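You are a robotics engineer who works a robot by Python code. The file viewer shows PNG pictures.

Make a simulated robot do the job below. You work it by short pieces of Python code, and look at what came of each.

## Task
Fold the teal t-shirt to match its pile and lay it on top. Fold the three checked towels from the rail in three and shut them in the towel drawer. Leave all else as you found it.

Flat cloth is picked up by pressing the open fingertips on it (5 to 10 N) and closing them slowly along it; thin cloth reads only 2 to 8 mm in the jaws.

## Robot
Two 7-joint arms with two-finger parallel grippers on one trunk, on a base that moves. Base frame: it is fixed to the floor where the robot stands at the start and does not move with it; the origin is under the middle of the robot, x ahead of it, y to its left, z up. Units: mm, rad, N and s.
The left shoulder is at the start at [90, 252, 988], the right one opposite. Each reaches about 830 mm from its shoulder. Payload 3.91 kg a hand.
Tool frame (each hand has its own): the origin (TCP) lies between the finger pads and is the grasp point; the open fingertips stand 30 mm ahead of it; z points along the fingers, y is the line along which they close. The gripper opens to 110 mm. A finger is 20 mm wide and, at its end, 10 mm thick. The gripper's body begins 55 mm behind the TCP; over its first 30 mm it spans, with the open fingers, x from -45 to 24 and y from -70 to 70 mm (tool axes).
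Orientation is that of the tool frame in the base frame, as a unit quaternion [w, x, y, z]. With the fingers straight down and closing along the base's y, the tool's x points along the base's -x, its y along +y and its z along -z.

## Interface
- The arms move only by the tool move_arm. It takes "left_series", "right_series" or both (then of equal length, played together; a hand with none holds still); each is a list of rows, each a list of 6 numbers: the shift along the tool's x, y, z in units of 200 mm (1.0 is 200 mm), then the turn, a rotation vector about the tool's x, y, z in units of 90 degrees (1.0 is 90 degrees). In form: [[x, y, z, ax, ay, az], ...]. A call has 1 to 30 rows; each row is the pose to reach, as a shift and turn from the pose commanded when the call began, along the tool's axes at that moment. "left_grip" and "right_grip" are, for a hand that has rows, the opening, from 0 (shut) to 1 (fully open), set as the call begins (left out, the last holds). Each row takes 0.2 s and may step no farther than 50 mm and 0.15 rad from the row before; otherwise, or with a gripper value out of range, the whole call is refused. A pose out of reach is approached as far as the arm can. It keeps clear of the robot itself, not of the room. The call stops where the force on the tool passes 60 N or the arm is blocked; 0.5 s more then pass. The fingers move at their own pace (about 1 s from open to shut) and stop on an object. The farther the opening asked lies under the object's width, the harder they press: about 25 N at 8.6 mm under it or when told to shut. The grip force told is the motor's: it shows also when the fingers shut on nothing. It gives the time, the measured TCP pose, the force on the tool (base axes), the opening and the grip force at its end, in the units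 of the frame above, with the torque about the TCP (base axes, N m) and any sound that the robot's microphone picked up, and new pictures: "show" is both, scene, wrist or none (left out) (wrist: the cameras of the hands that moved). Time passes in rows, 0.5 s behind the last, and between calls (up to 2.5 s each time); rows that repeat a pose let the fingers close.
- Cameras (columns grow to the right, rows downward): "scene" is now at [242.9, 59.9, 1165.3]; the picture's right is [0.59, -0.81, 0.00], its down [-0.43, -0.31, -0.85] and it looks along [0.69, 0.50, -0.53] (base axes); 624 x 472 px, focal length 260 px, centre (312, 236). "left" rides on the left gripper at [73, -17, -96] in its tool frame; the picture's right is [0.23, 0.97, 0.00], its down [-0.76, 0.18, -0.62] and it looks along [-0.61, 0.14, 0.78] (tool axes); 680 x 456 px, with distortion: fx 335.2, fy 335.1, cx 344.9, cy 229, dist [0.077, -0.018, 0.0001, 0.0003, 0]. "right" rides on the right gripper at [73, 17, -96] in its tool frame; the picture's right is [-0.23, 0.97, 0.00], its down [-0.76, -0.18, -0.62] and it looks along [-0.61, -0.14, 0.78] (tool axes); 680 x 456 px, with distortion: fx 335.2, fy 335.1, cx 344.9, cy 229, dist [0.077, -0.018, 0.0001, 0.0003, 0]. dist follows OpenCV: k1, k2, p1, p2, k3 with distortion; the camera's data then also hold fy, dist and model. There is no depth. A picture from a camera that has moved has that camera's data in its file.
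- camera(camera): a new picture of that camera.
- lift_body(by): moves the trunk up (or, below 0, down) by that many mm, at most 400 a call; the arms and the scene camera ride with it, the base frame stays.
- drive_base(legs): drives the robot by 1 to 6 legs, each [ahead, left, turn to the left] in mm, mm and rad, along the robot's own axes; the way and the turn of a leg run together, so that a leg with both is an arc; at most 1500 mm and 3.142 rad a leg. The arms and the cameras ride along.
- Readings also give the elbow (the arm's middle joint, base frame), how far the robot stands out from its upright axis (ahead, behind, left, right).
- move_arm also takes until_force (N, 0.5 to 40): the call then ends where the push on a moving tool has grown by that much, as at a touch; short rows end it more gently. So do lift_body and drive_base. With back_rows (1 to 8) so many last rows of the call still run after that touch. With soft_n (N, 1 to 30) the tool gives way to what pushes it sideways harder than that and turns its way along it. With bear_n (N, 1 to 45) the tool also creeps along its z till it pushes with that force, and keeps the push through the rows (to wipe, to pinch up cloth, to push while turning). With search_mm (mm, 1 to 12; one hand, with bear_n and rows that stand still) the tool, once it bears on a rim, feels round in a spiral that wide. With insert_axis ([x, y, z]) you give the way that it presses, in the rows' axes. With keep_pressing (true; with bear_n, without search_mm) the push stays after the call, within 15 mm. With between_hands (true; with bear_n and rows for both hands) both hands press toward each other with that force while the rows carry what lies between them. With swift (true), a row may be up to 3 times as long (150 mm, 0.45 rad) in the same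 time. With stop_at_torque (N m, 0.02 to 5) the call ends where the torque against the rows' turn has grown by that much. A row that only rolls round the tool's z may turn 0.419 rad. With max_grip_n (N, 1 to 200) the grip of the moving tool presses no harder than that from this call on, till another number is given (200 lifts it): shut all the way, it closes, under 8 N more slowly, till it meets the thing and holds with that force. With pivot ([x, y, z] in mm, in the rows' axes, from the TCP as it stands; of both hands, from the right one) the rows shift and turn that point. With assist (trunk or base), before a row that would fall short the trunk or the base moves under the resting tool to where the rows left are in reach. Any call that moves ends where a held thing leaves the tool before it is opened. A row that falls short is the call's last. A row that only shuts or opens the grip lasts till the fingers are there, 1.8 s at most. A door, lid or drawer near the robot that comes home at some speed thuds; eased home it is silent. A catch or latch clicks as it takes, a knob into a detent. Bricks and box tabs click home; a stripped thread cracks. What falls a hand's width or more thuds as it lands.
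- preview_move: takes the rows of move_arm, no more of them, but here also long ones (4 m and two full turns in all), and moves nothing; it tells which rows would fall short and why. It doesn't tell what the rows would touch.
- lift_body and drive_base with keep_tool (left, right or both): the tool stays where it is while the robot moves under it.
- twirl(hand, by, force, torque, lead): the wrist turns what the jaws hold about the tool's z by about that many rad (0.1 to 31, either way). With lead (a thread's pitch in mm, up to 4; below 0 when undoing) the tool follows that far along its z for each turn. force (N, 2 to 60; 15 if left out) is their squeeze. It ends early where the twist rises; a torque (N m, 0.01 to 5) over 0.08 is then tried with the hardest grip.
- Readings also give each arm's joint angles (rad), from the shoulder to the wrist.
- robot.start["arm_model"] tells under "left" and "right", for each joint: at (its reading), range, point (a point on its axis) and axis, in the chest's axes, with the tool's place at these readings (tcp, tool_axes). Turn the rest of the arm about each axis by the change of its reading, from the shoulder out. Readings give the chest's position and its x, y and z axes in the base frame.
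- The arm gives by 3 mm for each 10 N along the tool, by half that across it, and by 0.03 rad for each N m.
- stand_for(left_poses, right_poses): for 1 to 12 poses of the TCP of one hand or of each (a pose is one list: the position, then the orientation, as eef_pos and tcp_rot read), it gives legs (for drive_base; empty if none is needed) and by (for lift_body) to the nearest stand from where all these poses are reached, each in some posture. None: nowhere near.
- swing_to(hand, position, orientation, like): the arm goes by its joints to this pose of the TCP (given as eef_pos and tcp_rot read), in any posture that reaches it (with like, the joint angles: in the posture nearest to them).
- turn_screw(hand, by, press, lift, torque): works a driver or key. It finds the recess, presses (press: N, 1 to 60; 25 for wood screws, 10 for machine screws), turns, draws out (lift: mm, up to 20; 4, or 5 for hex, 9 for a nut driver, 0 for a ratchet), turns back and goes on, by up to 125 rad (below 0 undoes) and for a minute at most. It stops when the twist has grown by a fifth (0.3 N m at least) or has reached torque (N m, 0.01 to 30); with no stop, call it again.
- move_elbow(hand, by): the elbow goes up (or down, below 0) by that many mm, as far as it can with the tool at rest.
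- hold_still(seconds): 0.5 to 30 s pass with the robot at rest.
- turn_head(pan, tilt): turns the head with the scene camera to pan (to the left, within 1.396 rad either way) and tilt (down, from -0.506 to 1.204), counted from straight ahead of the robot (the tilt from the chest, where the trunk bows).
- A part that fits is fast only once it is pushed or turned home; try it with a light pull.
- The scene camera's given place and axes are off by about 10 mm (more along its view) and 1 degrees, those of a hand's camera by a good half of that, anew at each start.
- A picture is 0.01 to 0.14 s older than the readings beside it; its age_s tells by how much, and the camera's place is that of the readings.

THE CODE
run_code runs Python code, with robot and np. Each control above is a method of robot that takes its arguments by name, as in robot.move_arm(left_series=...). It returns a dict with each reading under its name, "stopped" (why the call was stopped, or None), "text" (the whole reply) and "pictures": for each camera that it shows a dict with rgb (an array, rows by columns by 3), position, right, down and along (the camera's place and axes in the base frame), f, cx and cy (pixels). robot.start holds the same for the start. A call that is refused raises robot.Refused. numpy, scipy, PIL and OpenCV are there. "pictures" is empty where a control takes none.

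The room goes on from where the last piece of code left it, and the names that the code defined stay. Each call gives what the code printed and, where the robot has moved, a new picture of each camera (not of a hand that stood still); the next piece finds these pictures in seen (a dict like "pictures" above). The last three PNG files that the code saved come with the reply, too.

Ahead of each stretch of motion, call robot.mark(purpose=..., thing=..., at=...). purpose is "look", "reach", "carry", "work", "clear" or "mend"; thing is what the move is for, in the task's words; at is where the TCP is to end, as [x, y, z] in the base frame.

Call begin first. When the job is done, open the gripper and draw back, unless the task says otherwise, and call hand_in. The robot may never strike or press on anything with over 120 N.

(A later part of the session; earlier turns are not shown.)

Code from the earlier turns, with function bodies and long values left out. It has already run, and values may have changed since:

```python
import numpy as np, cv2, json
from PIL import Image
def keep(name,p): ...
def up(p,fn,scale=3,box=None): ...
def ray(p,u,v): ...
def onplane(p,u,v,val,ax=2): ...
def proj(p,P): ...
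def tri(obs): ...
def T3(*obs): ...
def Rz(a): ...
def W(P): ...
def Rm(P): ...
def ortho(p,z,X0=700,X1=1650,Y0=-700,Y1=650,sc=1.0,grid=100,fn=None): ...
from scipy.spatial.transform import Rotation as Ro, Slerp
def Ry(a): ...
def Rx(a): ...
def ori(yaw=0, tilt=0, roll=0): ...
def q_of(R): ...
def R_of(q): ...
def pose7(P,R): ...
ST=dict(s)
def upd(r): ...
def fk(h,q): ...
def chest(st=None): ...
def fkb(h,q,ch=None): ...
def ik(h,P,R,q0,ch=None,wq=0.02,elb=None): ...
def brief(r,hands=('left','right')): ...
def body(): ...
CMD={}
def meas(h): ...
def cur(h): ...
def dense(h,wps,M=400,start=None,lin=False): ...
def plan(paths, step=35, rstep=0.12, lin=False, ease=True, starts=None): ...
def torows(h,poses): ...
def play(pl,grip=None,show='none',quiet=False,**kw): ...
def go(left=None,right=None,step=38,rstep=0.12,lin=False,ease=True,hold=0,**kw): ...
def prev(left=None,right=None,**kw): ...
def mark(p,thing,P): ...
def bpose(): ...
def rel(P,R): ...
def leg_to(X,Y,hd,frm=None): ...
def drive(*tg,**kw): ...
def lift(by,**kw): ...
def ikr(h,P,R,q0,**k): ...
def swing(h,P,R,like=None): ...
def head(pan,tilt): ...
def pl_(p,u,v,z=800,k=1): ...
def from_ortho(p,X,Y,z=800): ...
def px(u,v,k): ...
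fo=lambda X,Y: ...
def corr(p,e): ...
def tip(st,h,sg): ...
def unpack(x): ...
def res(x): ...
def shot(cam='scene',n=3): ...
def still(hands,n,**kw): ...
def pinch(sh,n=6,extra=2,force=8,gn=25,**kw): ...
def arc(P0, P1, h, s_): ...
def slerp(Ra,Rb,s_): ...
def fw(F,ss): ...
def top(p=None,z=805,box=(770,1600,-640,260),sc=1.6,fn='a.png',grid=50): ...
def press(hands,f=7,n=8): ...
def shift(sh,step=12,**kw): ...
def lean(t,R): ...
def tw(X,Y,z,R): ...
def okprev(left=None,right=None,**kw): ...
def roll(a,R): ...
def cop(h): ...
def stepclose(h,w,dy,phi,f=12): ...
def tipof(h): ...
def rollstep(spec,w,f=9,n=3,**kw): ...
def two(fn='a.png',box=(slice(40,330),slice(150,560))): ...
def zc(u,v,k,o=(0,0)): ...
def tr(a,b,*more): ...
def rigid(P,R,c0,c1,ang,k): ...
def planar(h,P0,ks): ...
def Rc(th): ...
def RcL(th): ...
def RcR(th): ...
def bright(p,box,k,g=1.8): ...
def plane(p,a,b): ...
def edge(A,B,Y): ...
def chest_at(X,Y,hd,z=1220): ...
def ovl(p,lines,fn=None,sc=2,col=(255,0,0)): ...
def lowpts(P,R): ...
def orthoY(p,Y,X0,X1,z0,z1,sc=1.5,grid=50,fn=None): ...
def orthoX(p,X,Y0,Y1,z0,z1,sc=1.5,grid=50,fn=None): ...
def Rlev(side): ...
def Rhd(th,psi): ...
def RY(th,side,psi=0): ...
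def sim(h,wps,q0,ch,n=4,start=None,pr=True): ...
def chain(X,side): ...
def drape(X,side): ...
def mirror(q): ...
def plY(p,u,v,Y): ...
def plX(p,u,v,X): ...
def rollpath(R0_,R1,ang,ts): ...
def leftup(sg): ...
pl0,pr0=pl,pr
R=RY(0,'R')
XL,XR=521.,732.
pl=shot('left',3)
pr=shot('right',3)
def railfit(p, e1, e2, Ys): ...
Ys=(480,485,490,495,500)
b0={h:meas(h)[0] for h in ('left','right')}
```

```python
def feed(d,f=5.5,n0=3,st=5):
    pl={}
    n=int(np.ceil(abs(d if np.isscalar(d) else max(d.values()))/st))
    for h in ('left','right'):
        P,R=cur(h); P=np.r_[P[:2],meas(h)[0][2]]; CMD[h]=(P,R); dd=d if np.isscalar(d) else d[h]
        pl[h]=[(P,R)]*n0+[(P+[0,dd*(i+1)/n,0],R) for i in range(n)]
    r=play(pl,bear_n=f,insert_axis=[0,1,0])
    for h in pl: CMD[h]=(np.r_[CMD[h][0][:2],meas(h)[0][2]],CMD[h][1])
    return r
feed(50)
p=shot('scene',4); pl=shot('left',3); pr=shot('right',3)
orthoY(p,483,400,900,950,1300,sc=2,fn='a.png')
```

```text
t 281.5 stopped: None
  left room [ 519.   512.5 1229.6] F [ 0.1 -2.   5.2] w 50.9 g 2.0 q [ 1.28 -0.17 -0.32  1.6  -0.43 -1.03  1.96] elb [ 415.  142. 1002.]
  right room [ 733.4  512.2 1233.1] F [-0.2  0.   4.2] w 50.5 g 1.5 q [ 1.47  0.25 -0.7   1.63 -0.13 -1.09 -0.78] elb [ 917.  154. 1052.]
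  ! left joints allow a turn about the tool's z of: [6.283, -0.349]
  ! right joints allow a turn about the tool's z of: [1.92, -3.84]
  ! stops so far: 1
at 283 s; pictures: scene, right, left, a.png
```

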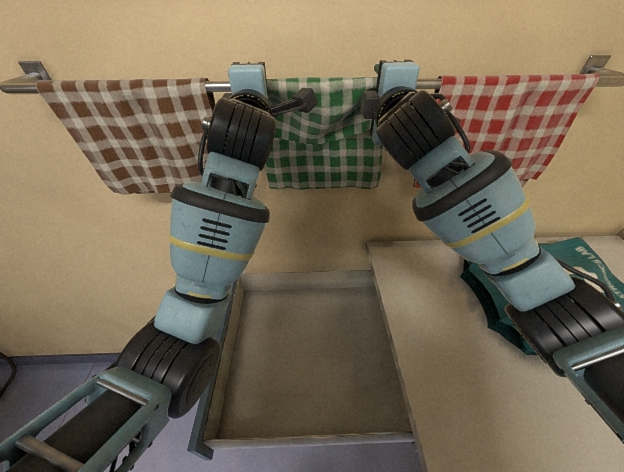

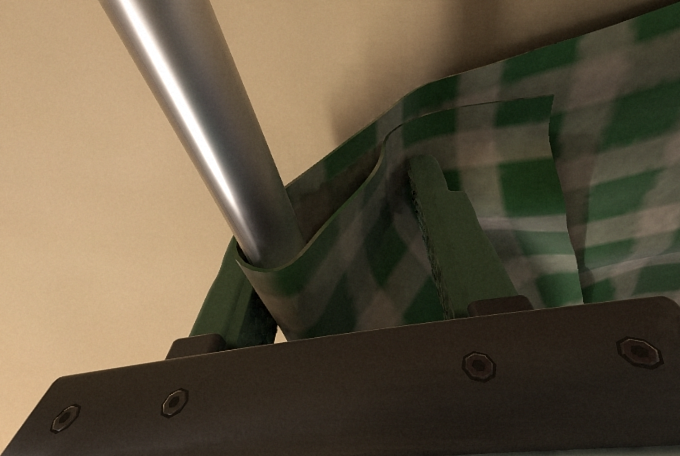

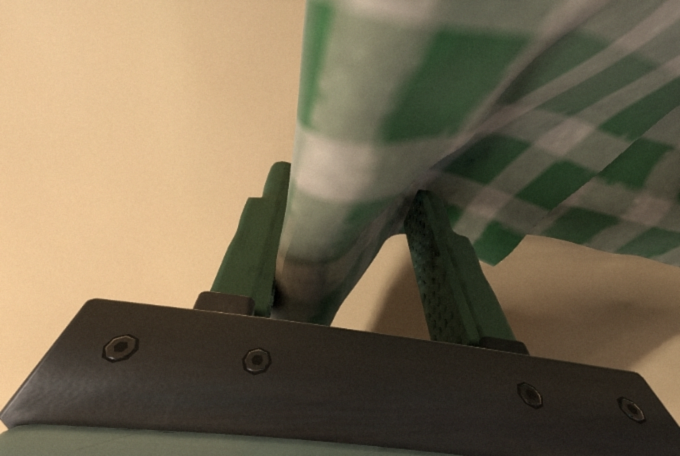

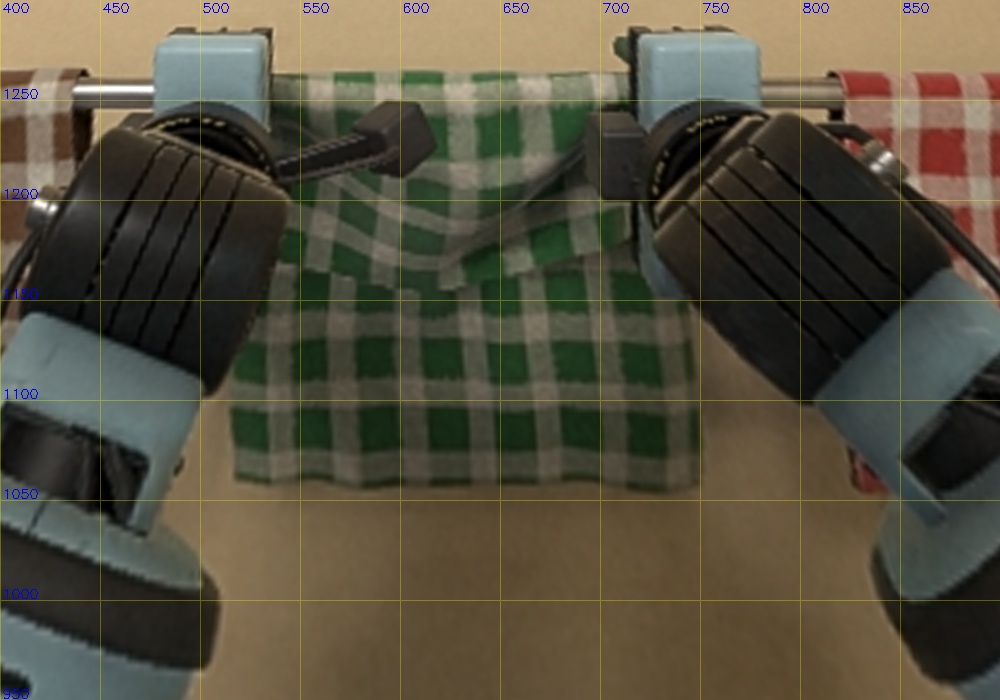

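```python
mark('reach','green checked towel',(XL,474,1243))
R=RY(0,'R')
go(left=[tw(XL,541,1238,R),tw(XL,506,1243,R)],right=[tw(XR,541,1241.5,R),tw(XR,505,1246.5,R)],step=9)
p=shot('scene',4); pl=shot('left',3); pr=shot('right',3)
a=orthoY(p,490,400,900,950,1300,sc=2); b=orthoY(p,508,400,900,950,1300,sc=2)
Image.fromarray(np.vstack([a,b])).save('a.png')
```

```text
t 283.8 stopped: stopped in row 3 (left hand): the held thing left the tool; the commanded pose is now the measured one
  left room [ 518.6  503.9 1236.8] F [ 0.2 -0.2 -0.3] w 49.8 g 0.0 q [ 1.28 -0.18 -0.32  1.64 -0.42 -1.07  1.94] elb [ 418.  141. 1002.]
  right room [ 733.1  504.8 1241.6] F [-0.3  1.2  1.6] w 49.9 g 0.0 q [ 1.48  0.26 -0.7   1.66 -0.11 -1.12 -0.8 ] elb [ 919.  155. 1054.]
  ! left joints allow a turn about the tool's z of: [6.283, -0.349]
  ! right joints allow a turn about the tool's z of: [1.92, -3.84]
  ! stops so far: 1
  ! stopped in row 3 (left hand): the held thing left the tool; the commanded pose is now the measured one
at 285 s; pictures: scene, right, left, a.png
```

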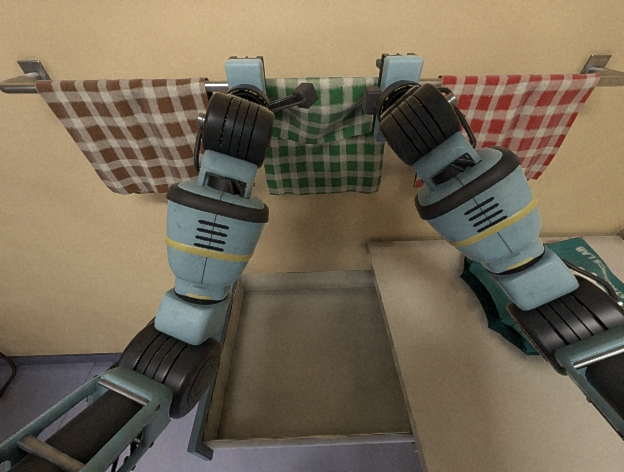

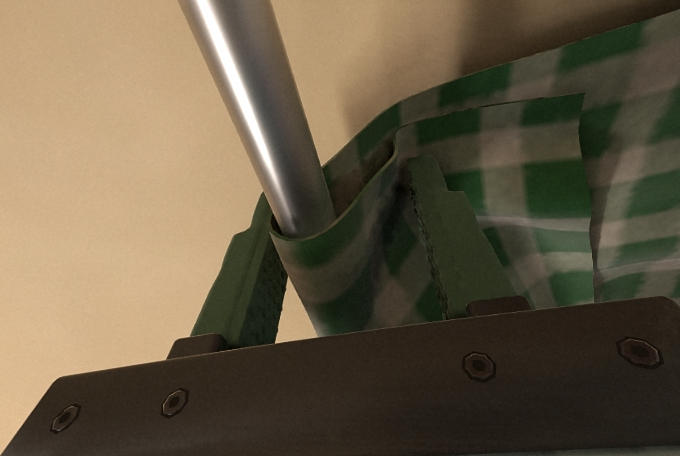

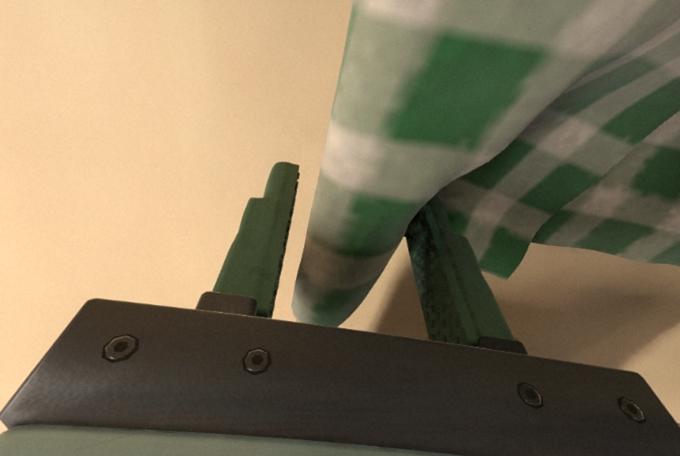

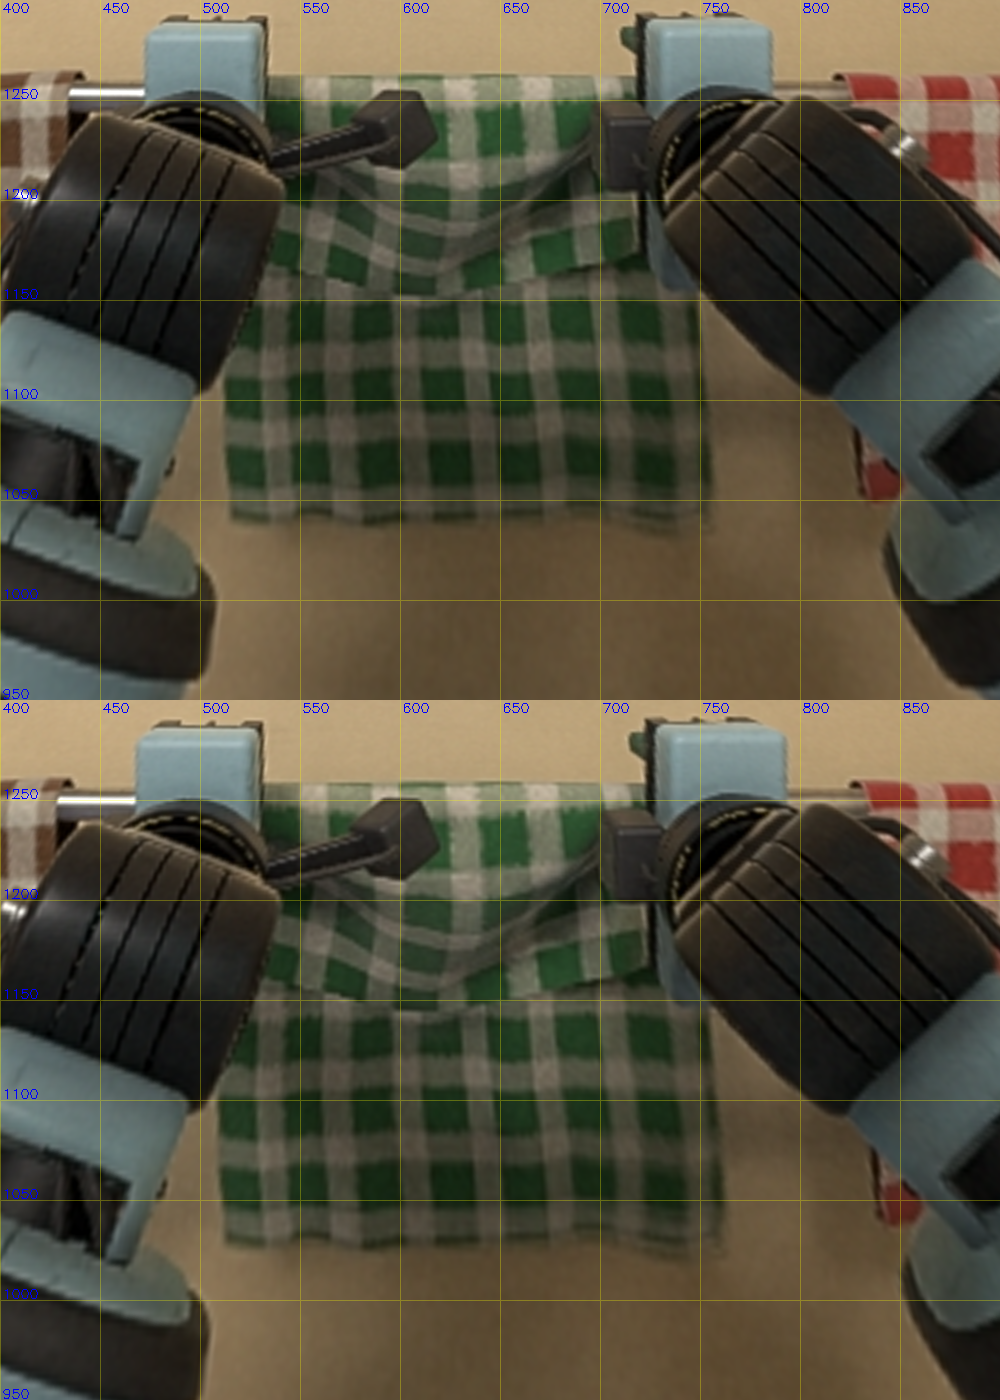

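```python
CMD.clear()
p=shot('scene',1); p2=shot('scene',1)
a=orthoY(p,508,400,900,950,1300,sc=2); b=orthoY(p2,508,400,900,950,1300,sc=2)
Image.fromarray(np.vstack([a,b])).save('a.png')
```

```text
at 286 s; pictures: a.png
```

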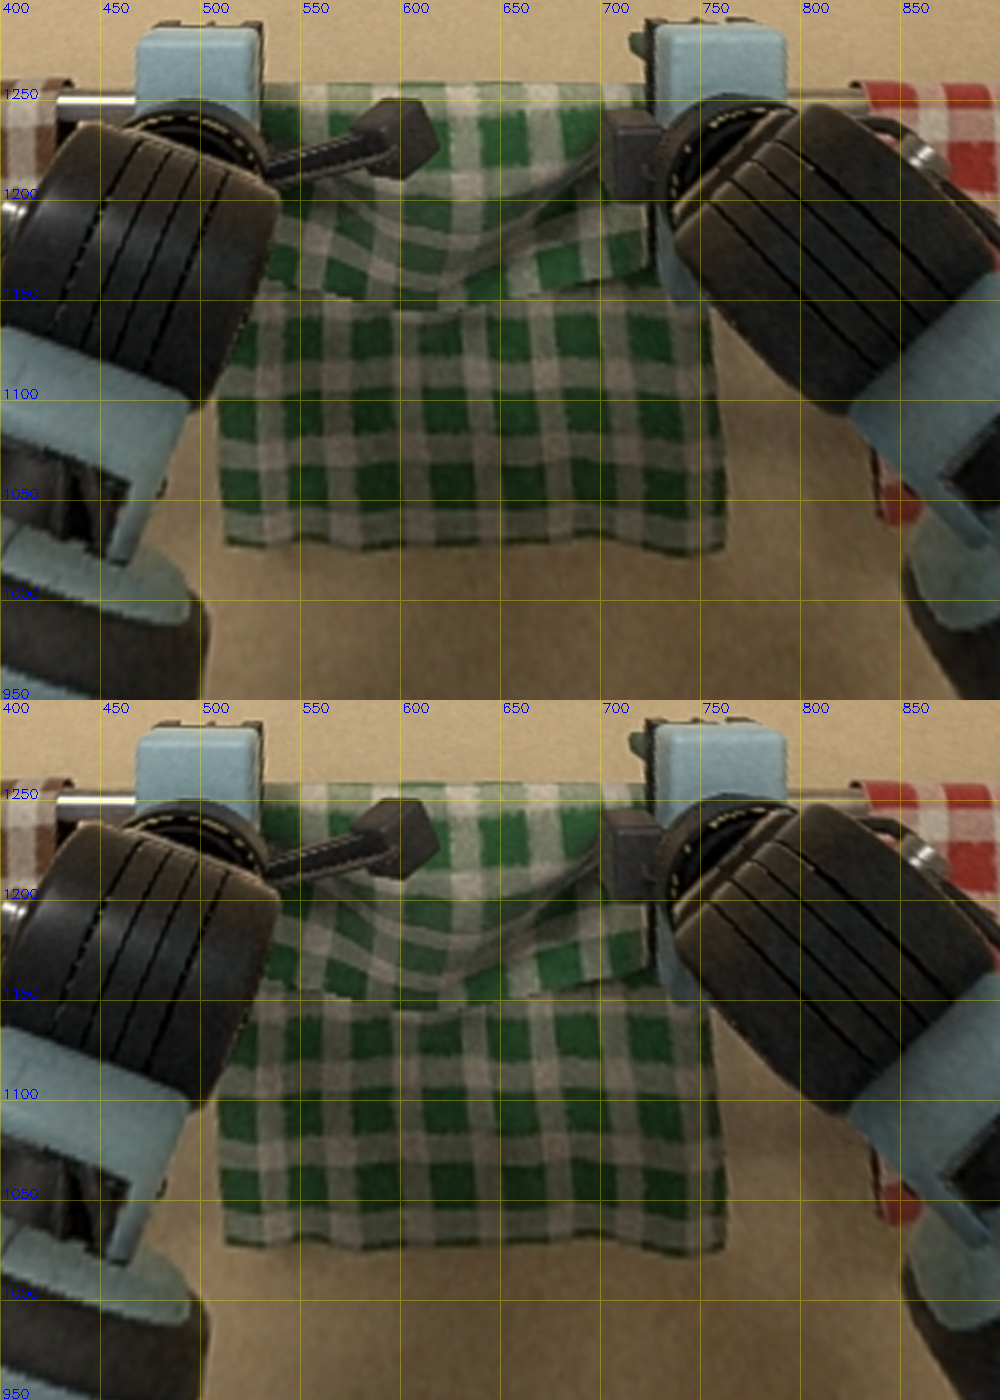

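```python
go(left=[tw(XL,506,1243,R)],right=[tw(XR,505,1246.5,R)],step=9)
p=shot('scene',4); pl=shot('left',3); pr=shot('right',3)
a=orthoY(p,484,400,900,950,1300,sc=2); b=orthoY(p,505,400,900,950,1300,sc=2)
Image.fromarray(np.vstack([a,b])).save('a.png')
```

```text
t 287.1 stopped: None
  left room [ 520.7  475.5 1242.9] F [-0.2 -0.3 -0.3] w 49.8 g 0.1 q [ 1.24 -0.19 -0.33  1.75 -0.42 -1.14  1.9 ] elb [422. 133. 993.]
  right room [ 732.1  474.9 1246. ] F [-0.4  1.   1.3] w 49.9 g 0.0 q [ 1.45  0.28 -0.69  1.78 -0.11 -1.22 -0.81] elb [ 925.  149. 1047.]
  ! left joints allow a turn about the tool's z of: [6.283, -0.349]
  ! right joints allow a turn about the tool's z of: [1.745, -3.84]
  ! stops so far: 1
at 289 s; pictures: scene, right, left, a.png
```

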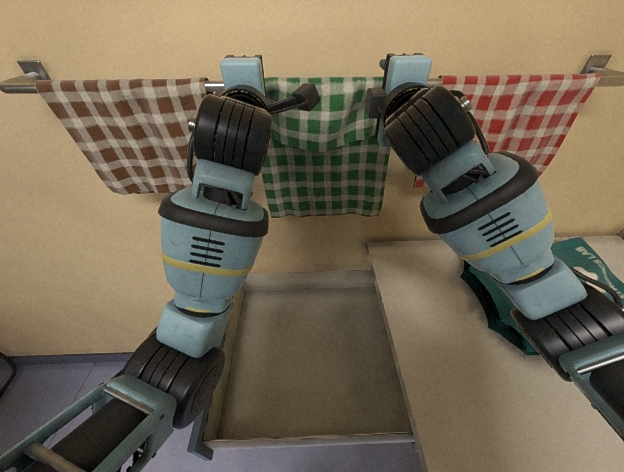

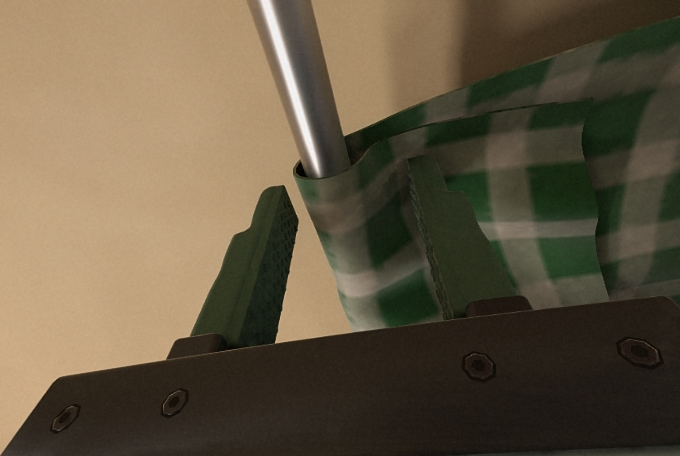

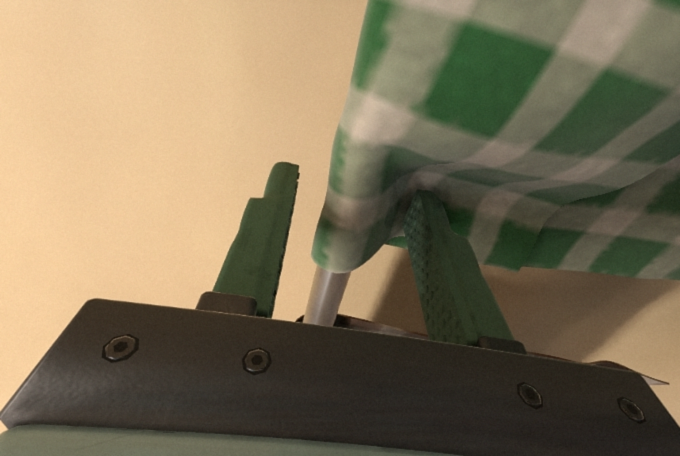

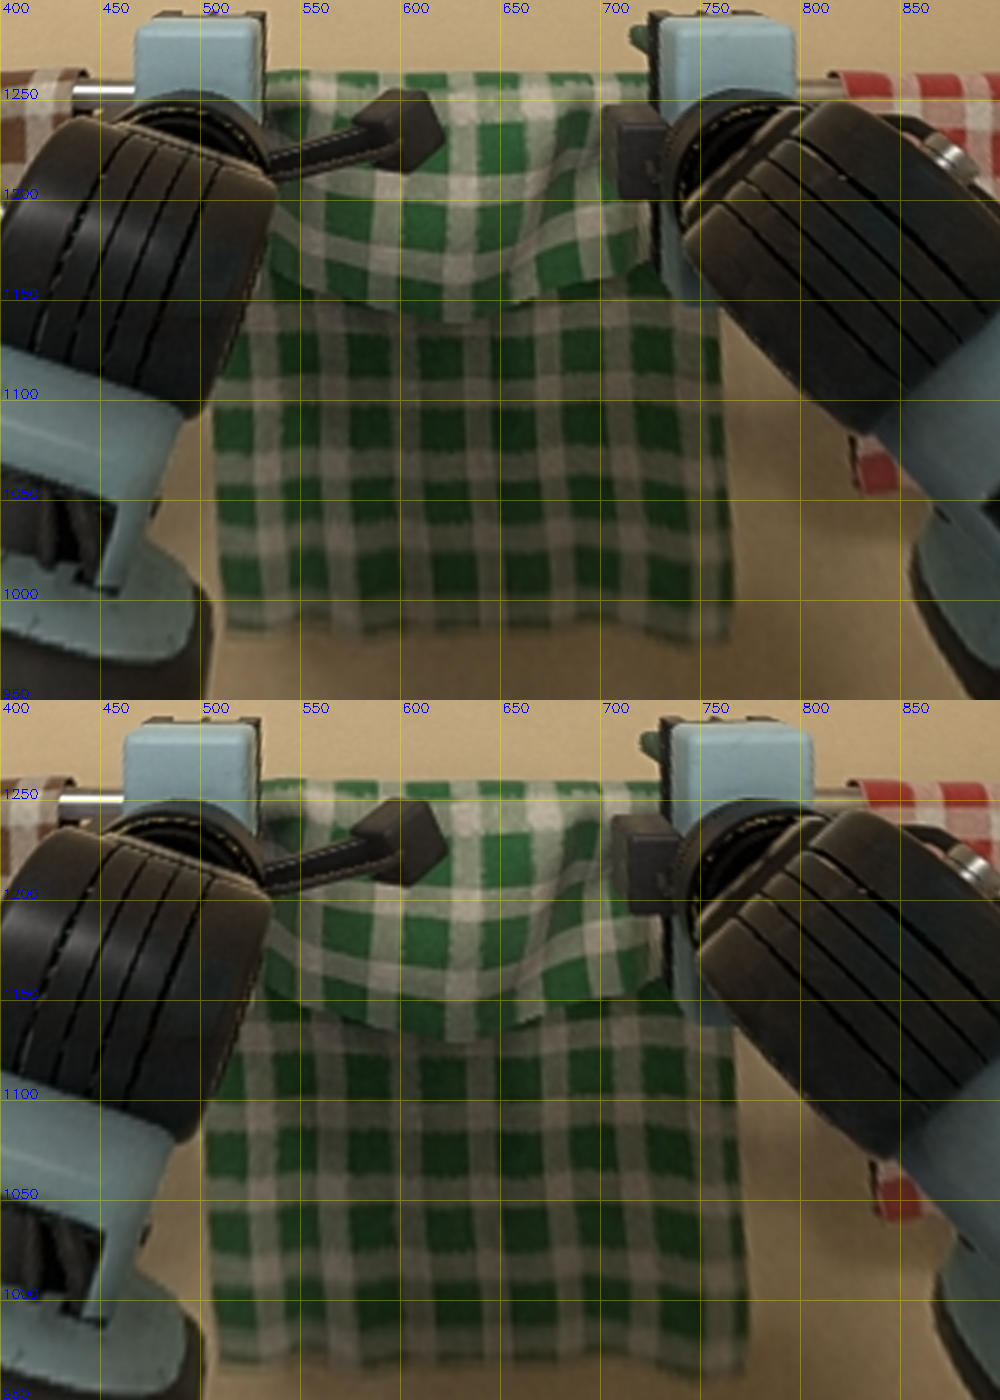

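```python
mark('mend','green checked towel',(XL,474,1230))
go(left=[tw(XL,532,1238,R),tw(XL,538,1231,R)],right=[tw(XR,531,1242,R),tw(XR,537,1234.5,R)],step=9,quiet=True)
feed(-32,n0=2)
p=shot('scene',4); pl=shot('left',3); pr=shot('right',3)
a=orthoY(p,484,400,900,950,1300,sc=2); b=orthoY(p,505,400,900,950,1300,sc=2)
Image.fromarray(np.vstack([a,b])).save('a.png')
```

```text
t 292.7 stopped: None
  left room [ 520.8  475.4 1229.6] F [-0.1  1.1  5.2] w 50.9 g 2.9 q [ 1.21 -0.19 -0.34  1.76 -0.44 -1.11  1.91] elb [421. 127. 983.]
  right room [ 731.8  473.7 1232.7] F [0.1 1.7 6.1] w 50.8 g 2.3 q [ 1.42  0.28 -0.7   1.8  -0.13 -1.2  -0.79] elb [ 927.  145. 1037.]
  ! left joints allow a turn about the tool's z of: [6.283, -0.349]
  ! right joints allow a turn about the tool's z of: [1.745, -3.84]
  ! stops so far: 1
at 294 s; pictures: scene, right, left, a.png
```

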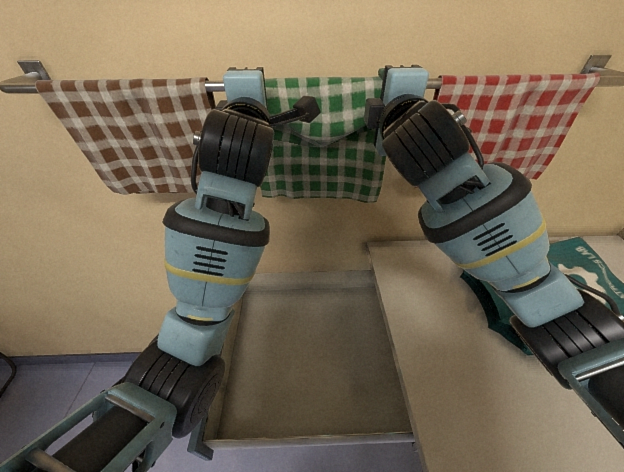

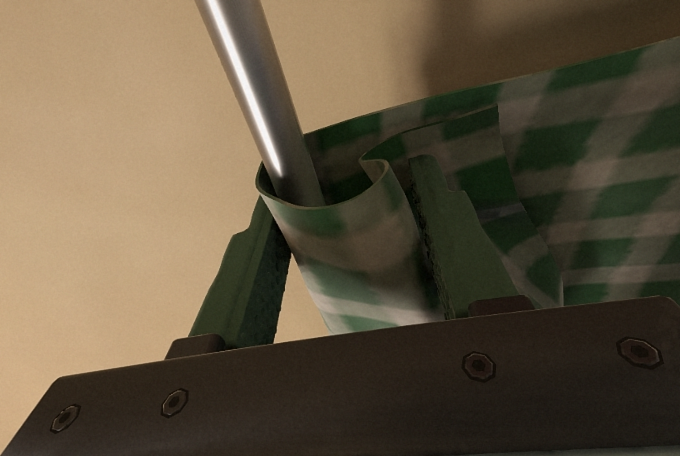

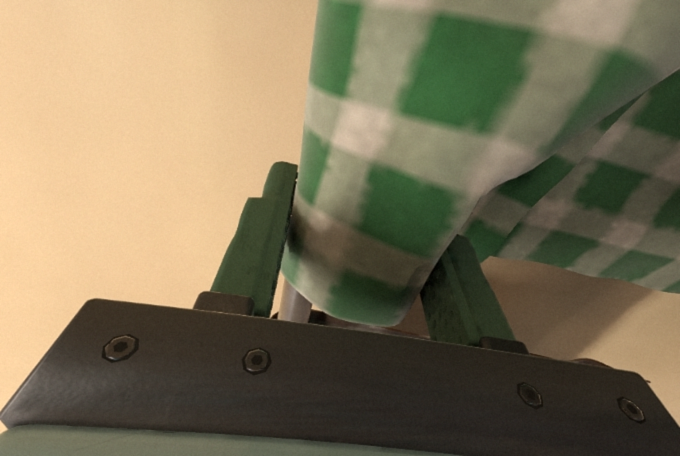

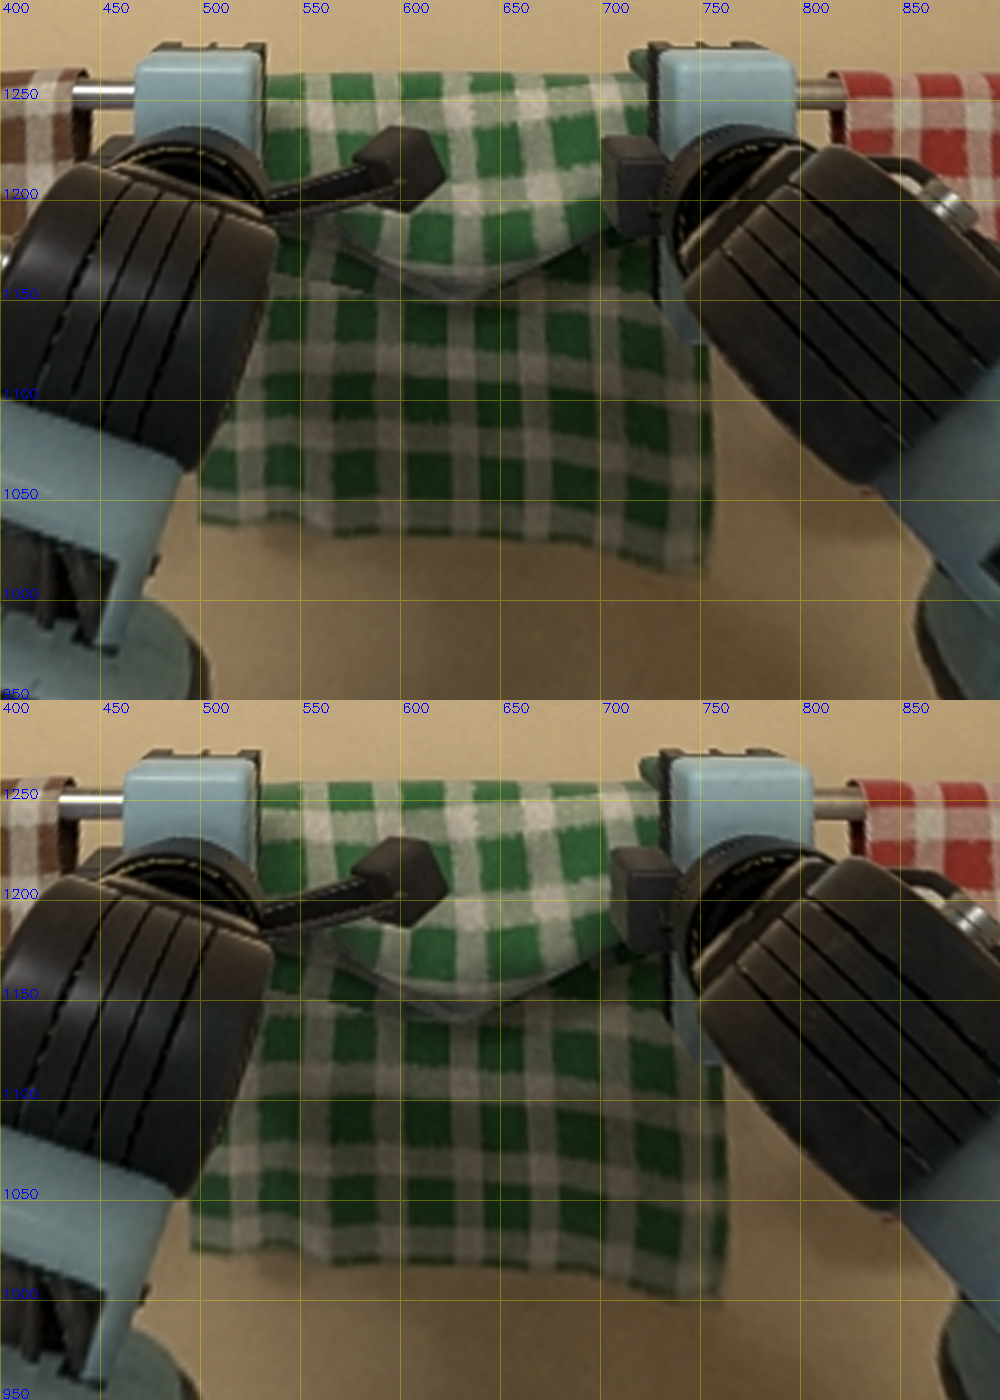

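```python
AX={'left':np.array([0,490,1245.]),'right':np.array([0,489,1248.])}
def about(h,ang,P=None,R=None):
    if P is None: P,R=cur(h)
    Q=Rx(-np.radians(ang)); c=AX[h]+[P[0],0,0]; return c+Q@(P-c),Q@R
ch=chest_at(591,-189,88.3,1190)
for h in ('left','right'):
    sim(h,[about(h,a) for a in (15,30,40,45)],ST[h+'_joint angles'],ch)
prev(left=[about('left',a) for a in (15,30,45)],right=[about('right',a) for a in (15,30,45)])
```

```text
l [ 521.  501. 1226.] [ 1.32 -0.25 -0.27  1.68 -0.35 -1.41  1.82] 0.0 0.0 elb [ 438.  141. 1025.] wr [ 521.  289. 1283.]
l [ 521.  496. 1224.] [ 1.48 -0.29 -0.19  1.54 -0.3  -1.68  1.77] 0.0 0.0 elb [ 451.  159. 1072.] wr [ 521.  306. 1334.]
l [ 521.  492. 1223.] [ 1.59 -0.31 -0.13  1.41 -0.27 -1.82  1.76] 0.0 0.0 elb [ 455.  168. 1106.] wr [ 521.  324. 1364.]
l [ 521.  490. 1223.] [ 1.65 -0.32 -0.1   1.33 -0.26 -1.87  1.76] 0.0 0.0 elb [ 456.  171. 1125.] wr [ 521.  335. 1378.]
r [ 732.  500. 1229.] [ 1.51  0.24 -0.65  1.71  0.12 -1.43 -0.91] 0.0 0.0 elb [ 914.  157. 1074.] wr [ 732.  288. 1286.]
r [ 732.  495. 1227.] [ 1.63  0.18 -0.6   1.58  0.3  -1.65 -0.99] 0.0 0.0 elb [ 895.  171. 1111.] wr [ 732.  305. 1337.]
r [ 732.  491. 1226.] [ 1.72  0.13 -0.58  1.44  0.39 -1.78 -1.03] 0.0 0.0 elb [ 881.  178. 1139.] wr [ 732.  323. 1367.]
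r [ 732.  489. 1226.] [ 1.76  0.11 -0.56  1.36  0.43 -1.83 -1.05] 0.0 0.0 elb [ 873.  180. 1154.] wr [ 732.  334. 1381.]
8 rows: every row is in reach
at 294 s; pictures: scene
```

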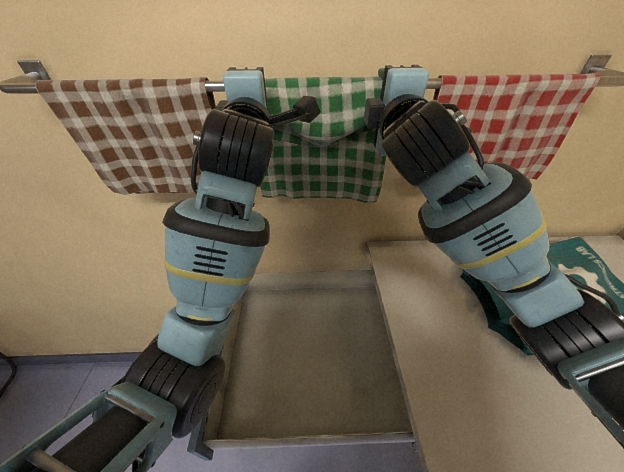

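```python
A=np.linspace(0,42,10)[1:]
pl={h:[about(h,a) for a in A] for h in ('left','right')}
r=play(pl,bear_n=5,insert_axis=[0,0.93,-0.36])
for h in pl: CMD[h]=(meas(h)[0],CMD[h][1])
p=shot('scene',4); pl=shot('left',3); pr=shot('right',3)
a=orthoY(p,480,400,900,950,1300,sc=2); b=orthoY(p,502,400,900,950,1300,sc=2)
Image.fromarray(np.vstack([a,b])).save('a.png')
```

```text
t 296.5 stopped: None
  left room [ 520.1  469.2 1240.9] F [0.1 3.7 5.7] w 51.2 g 3.5 q [ 1.61 -0.34 -0.1   1.43 -0.3  -1.85  1.73] elb [ 462.  173. 1105.]
  right room [ 731.7  468.3 1244.9] F [-0.3  4.6  4.4] w 51.1 g 3.2 q [ 1.75  0.13 -0.57  1.45  0.4  -1.82 -1.03] elb [ 880.  185. 1140.]
  ! left joints allow a turn about the tool's z of: [5.585, 0.0]
  ! right joints allow a turn about the tool's z of: [2.443, -2.269]
  ! stops so far: 1
at 298 s; pictures: scene, right, left, a.png
```

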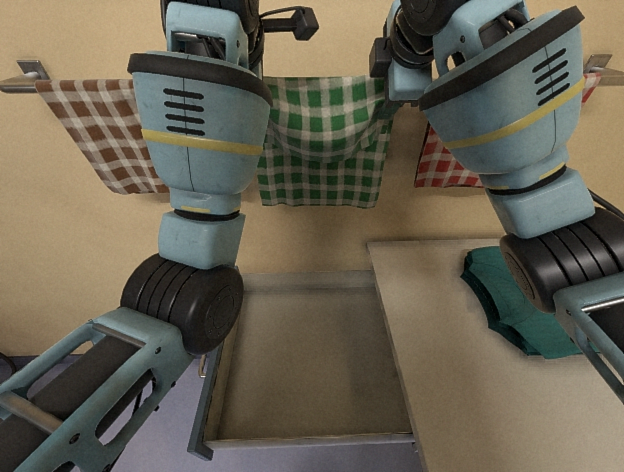

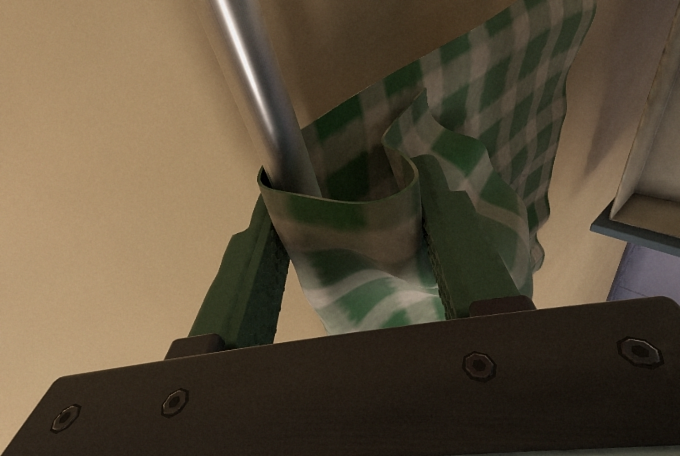

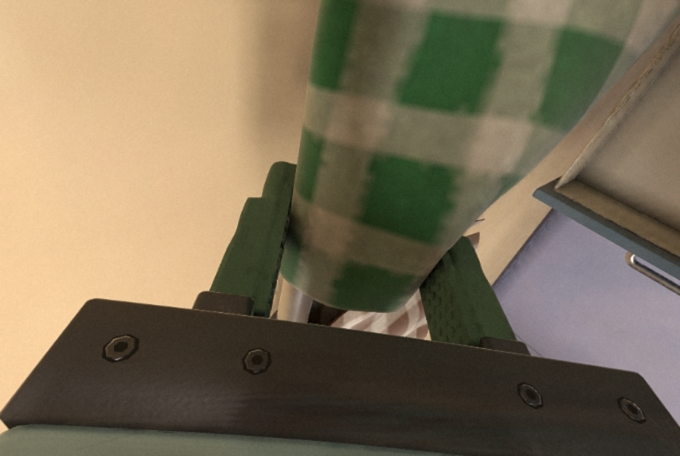

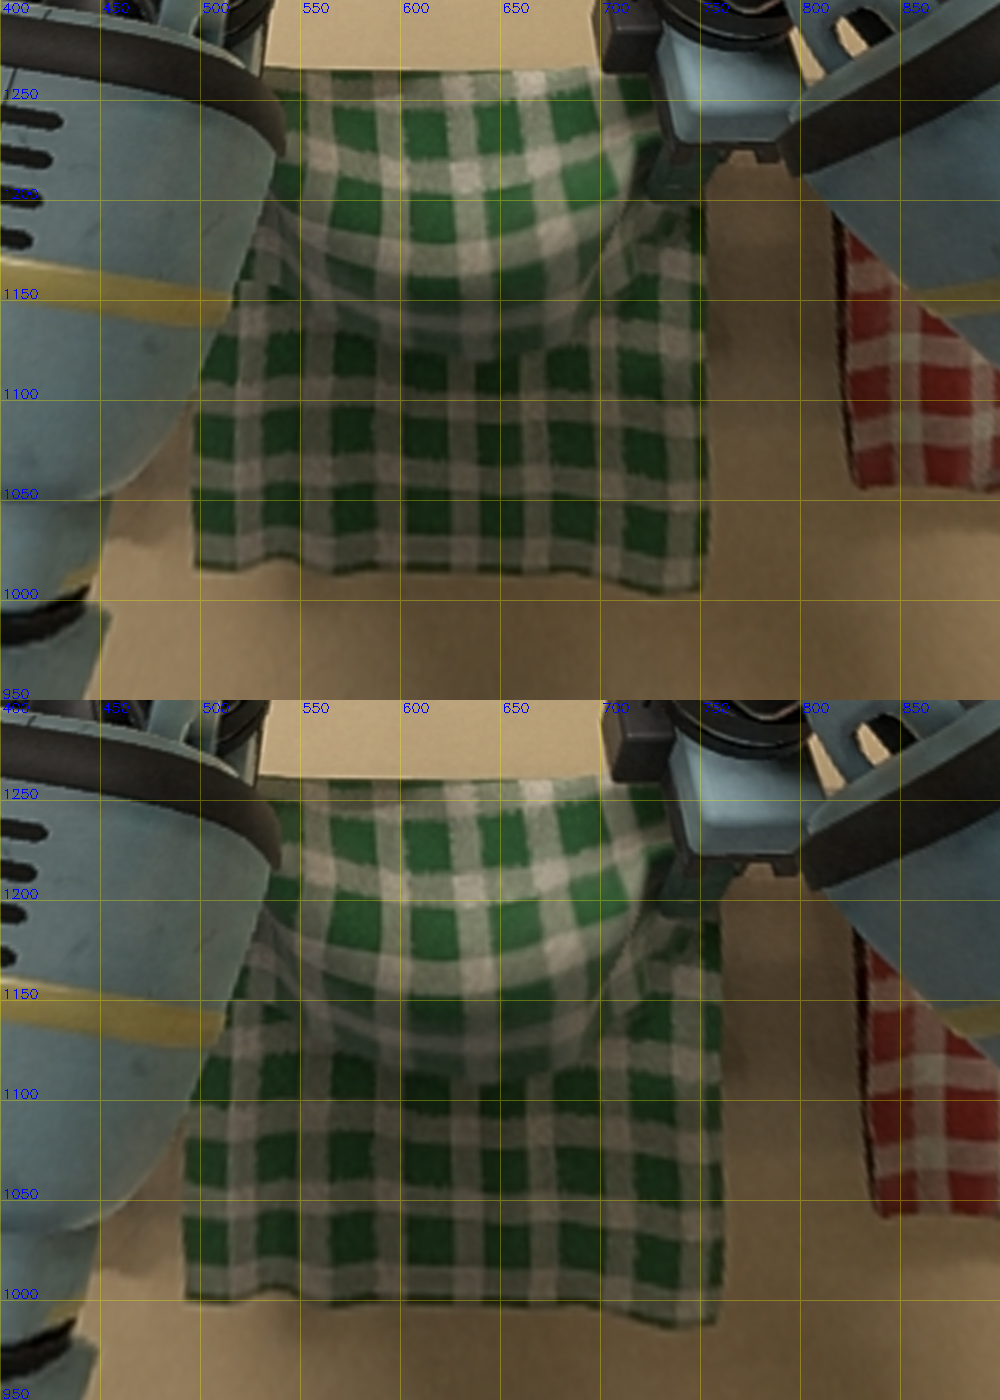

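```python
mark('reach','green checked towel',meas('left')[0]+[0,10,11])
def centre_close(d=15.5,n=3,extra=3,gn=12):
    pl={}
    for h in ('left','right'):
        P,R=cur(h); pl[h]=[(P-R[:,1]*d*min(1,(i+1)/n),R) for i in range(n+extra)]
    return play(pl,grip=0,max_grip_n=gn,soft_n=6)
r=centre_close()
for h in ('left','right'): print(h,(meas(h)[0]-CMD[h][0]).round(1),Ro.from_matrix(meas(h)[1]@CMD[h][1].T).as_rotvec().round(3))
```

```text
t 299.5 stopped: stopped in row 5 (right hand): the held thing left the tool; the commanded pose is now the measured one
  left room [ 520.8  477.  1250.6] F [ 0.1 -0.2  0.4] w 28.1 g 0.1 q [ 1.66 -0.34 -0.09  1.36 -0.3  -1.84  1.74] elb [ 462.  176. 1120.]
  right room [ 731.3  476.  1255.6] F [-0.1  0.2  0.7] w 27.7 g 0.2 q [ 1.79  0.11 -0.57  1.38  0.41 -1.8  -1.04] elb [ 875.  187. 1153.]
  ! left joints allow a turn about the tool's z of: [5.585, 0.0]
  ! right joints allow a turn about the tool's z of: [2.618, -2.269]
  ! stops so far: 1
  ! stopped in row 5 (right hand): the held thing left the tool; the commanded pose is now the measured one
left [ 0.6 -2.5 -1.8] [ 0.002  0.002 -0.003]
right [-0.4 -2.6 -0.8] [-0.002 -0.002  0.002]
at 300 s; pictures: scene, right, left
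```

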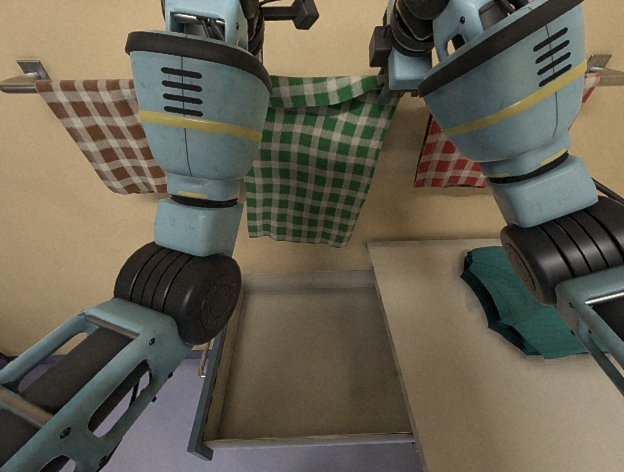

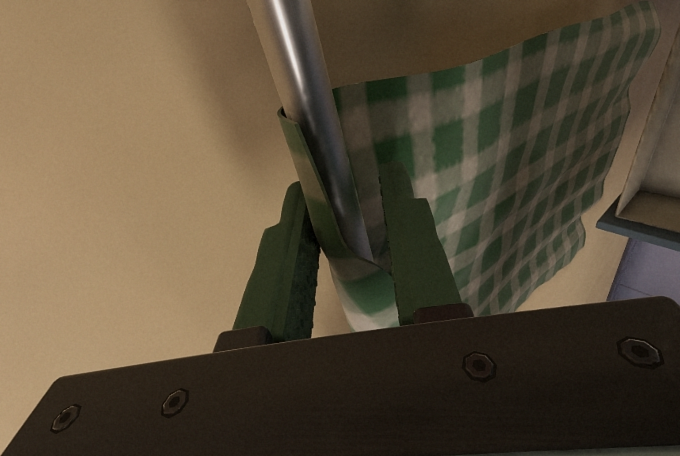

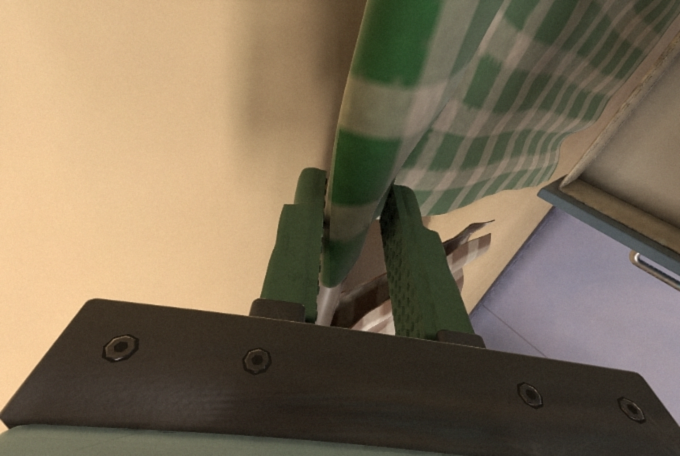

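```python
robot.mark(purpose='mend',thing='green checked towel',at=[float(a) for a in ST['left_eef_pos']])
r=robot.move_arm(left_series=[[0]*6],right_series=[[0]*6],left_grip=0,right_grip=0,max_grip_n=200)
CMD.clear(); brief(r)
p=shot('scene',1); up(p,'a.png',2.2)
```

```text
t 300.6 stopped: None
  left room [ 520.9  479.8 1253.4] F [ 0.9  7.8 10.6] w 18.2 g 24.0 q [ 1.66 -0.33 -0.09  1.36 -0.3  -1.82  1.73] elb [ 461.  176. 1120.]
  right room [ 731.6  478.2 1258.4] F [-1.3  9.3 11.4] w 16.9 g 25.6 q [ 1.79  0.11 -0.56  1.38  0.4  -1.79 -1.04] elb [ 875.  187. 1154.]
  ! left joints allow a turn about the tool's z of: [5.585, 0.0]
  ! right joints allow a turn about the tool's z of: [2.618, -2.269]
  ! stops so far: 1
at 301 s; pictures: scene, right, left, a.png
```

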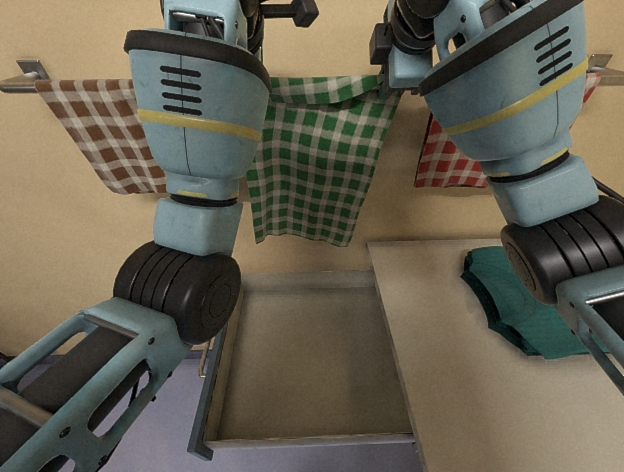

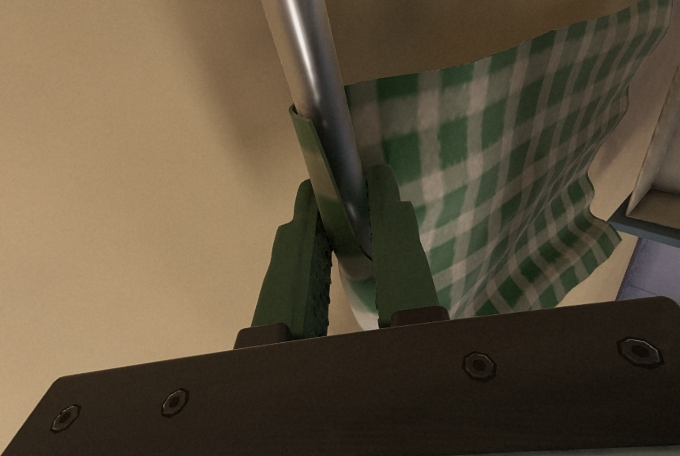

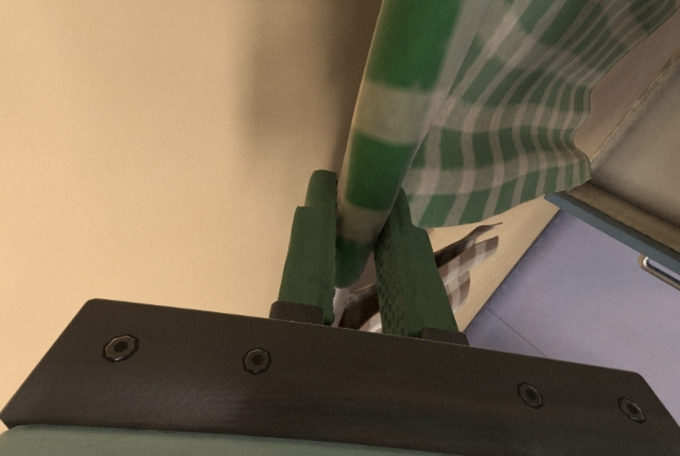

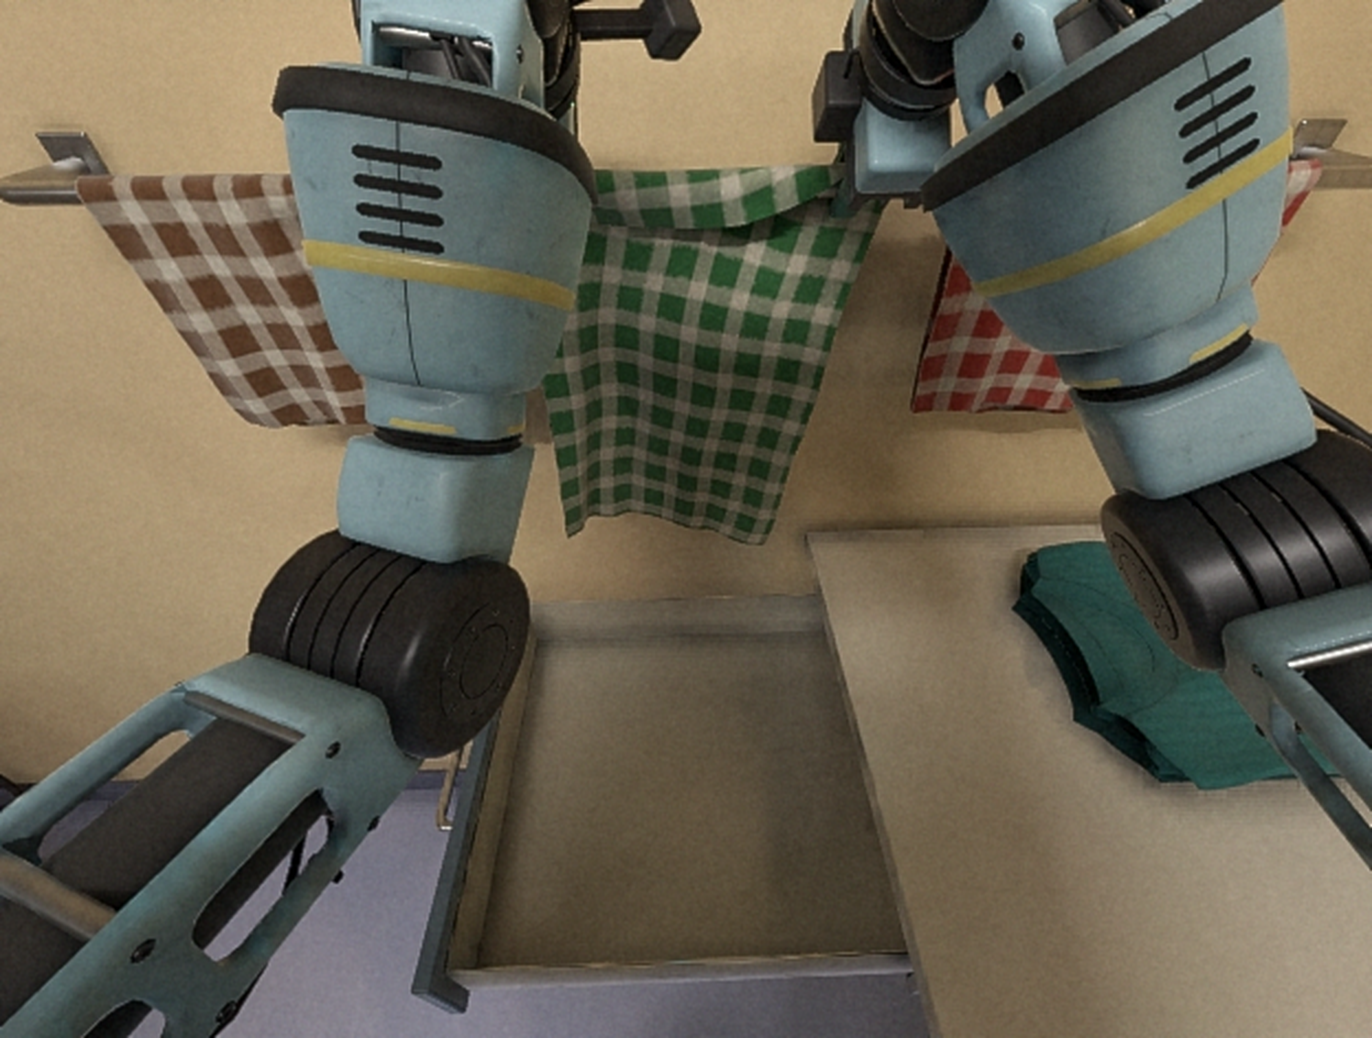

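```python
pl=shot('left',4); pr=shot('right',4); p=shot('scene',4)
def br(p,g=1.6): q=dict(p); q['rgb']=np.clip(255*(p['rgb']/255.)**(1/g),0,255).astype(np.uint8); return q
up(br(pr),'a.png',4,(220,60,480,340)); up(br(pl),'b.png',4,(220,60,480,340))
orthoY(br(p,1.3),482,450,850,1100,1320,sc=3,fn='c.png')
```

```text
at 301 s; pictures: a.png, b.png, c.png
```

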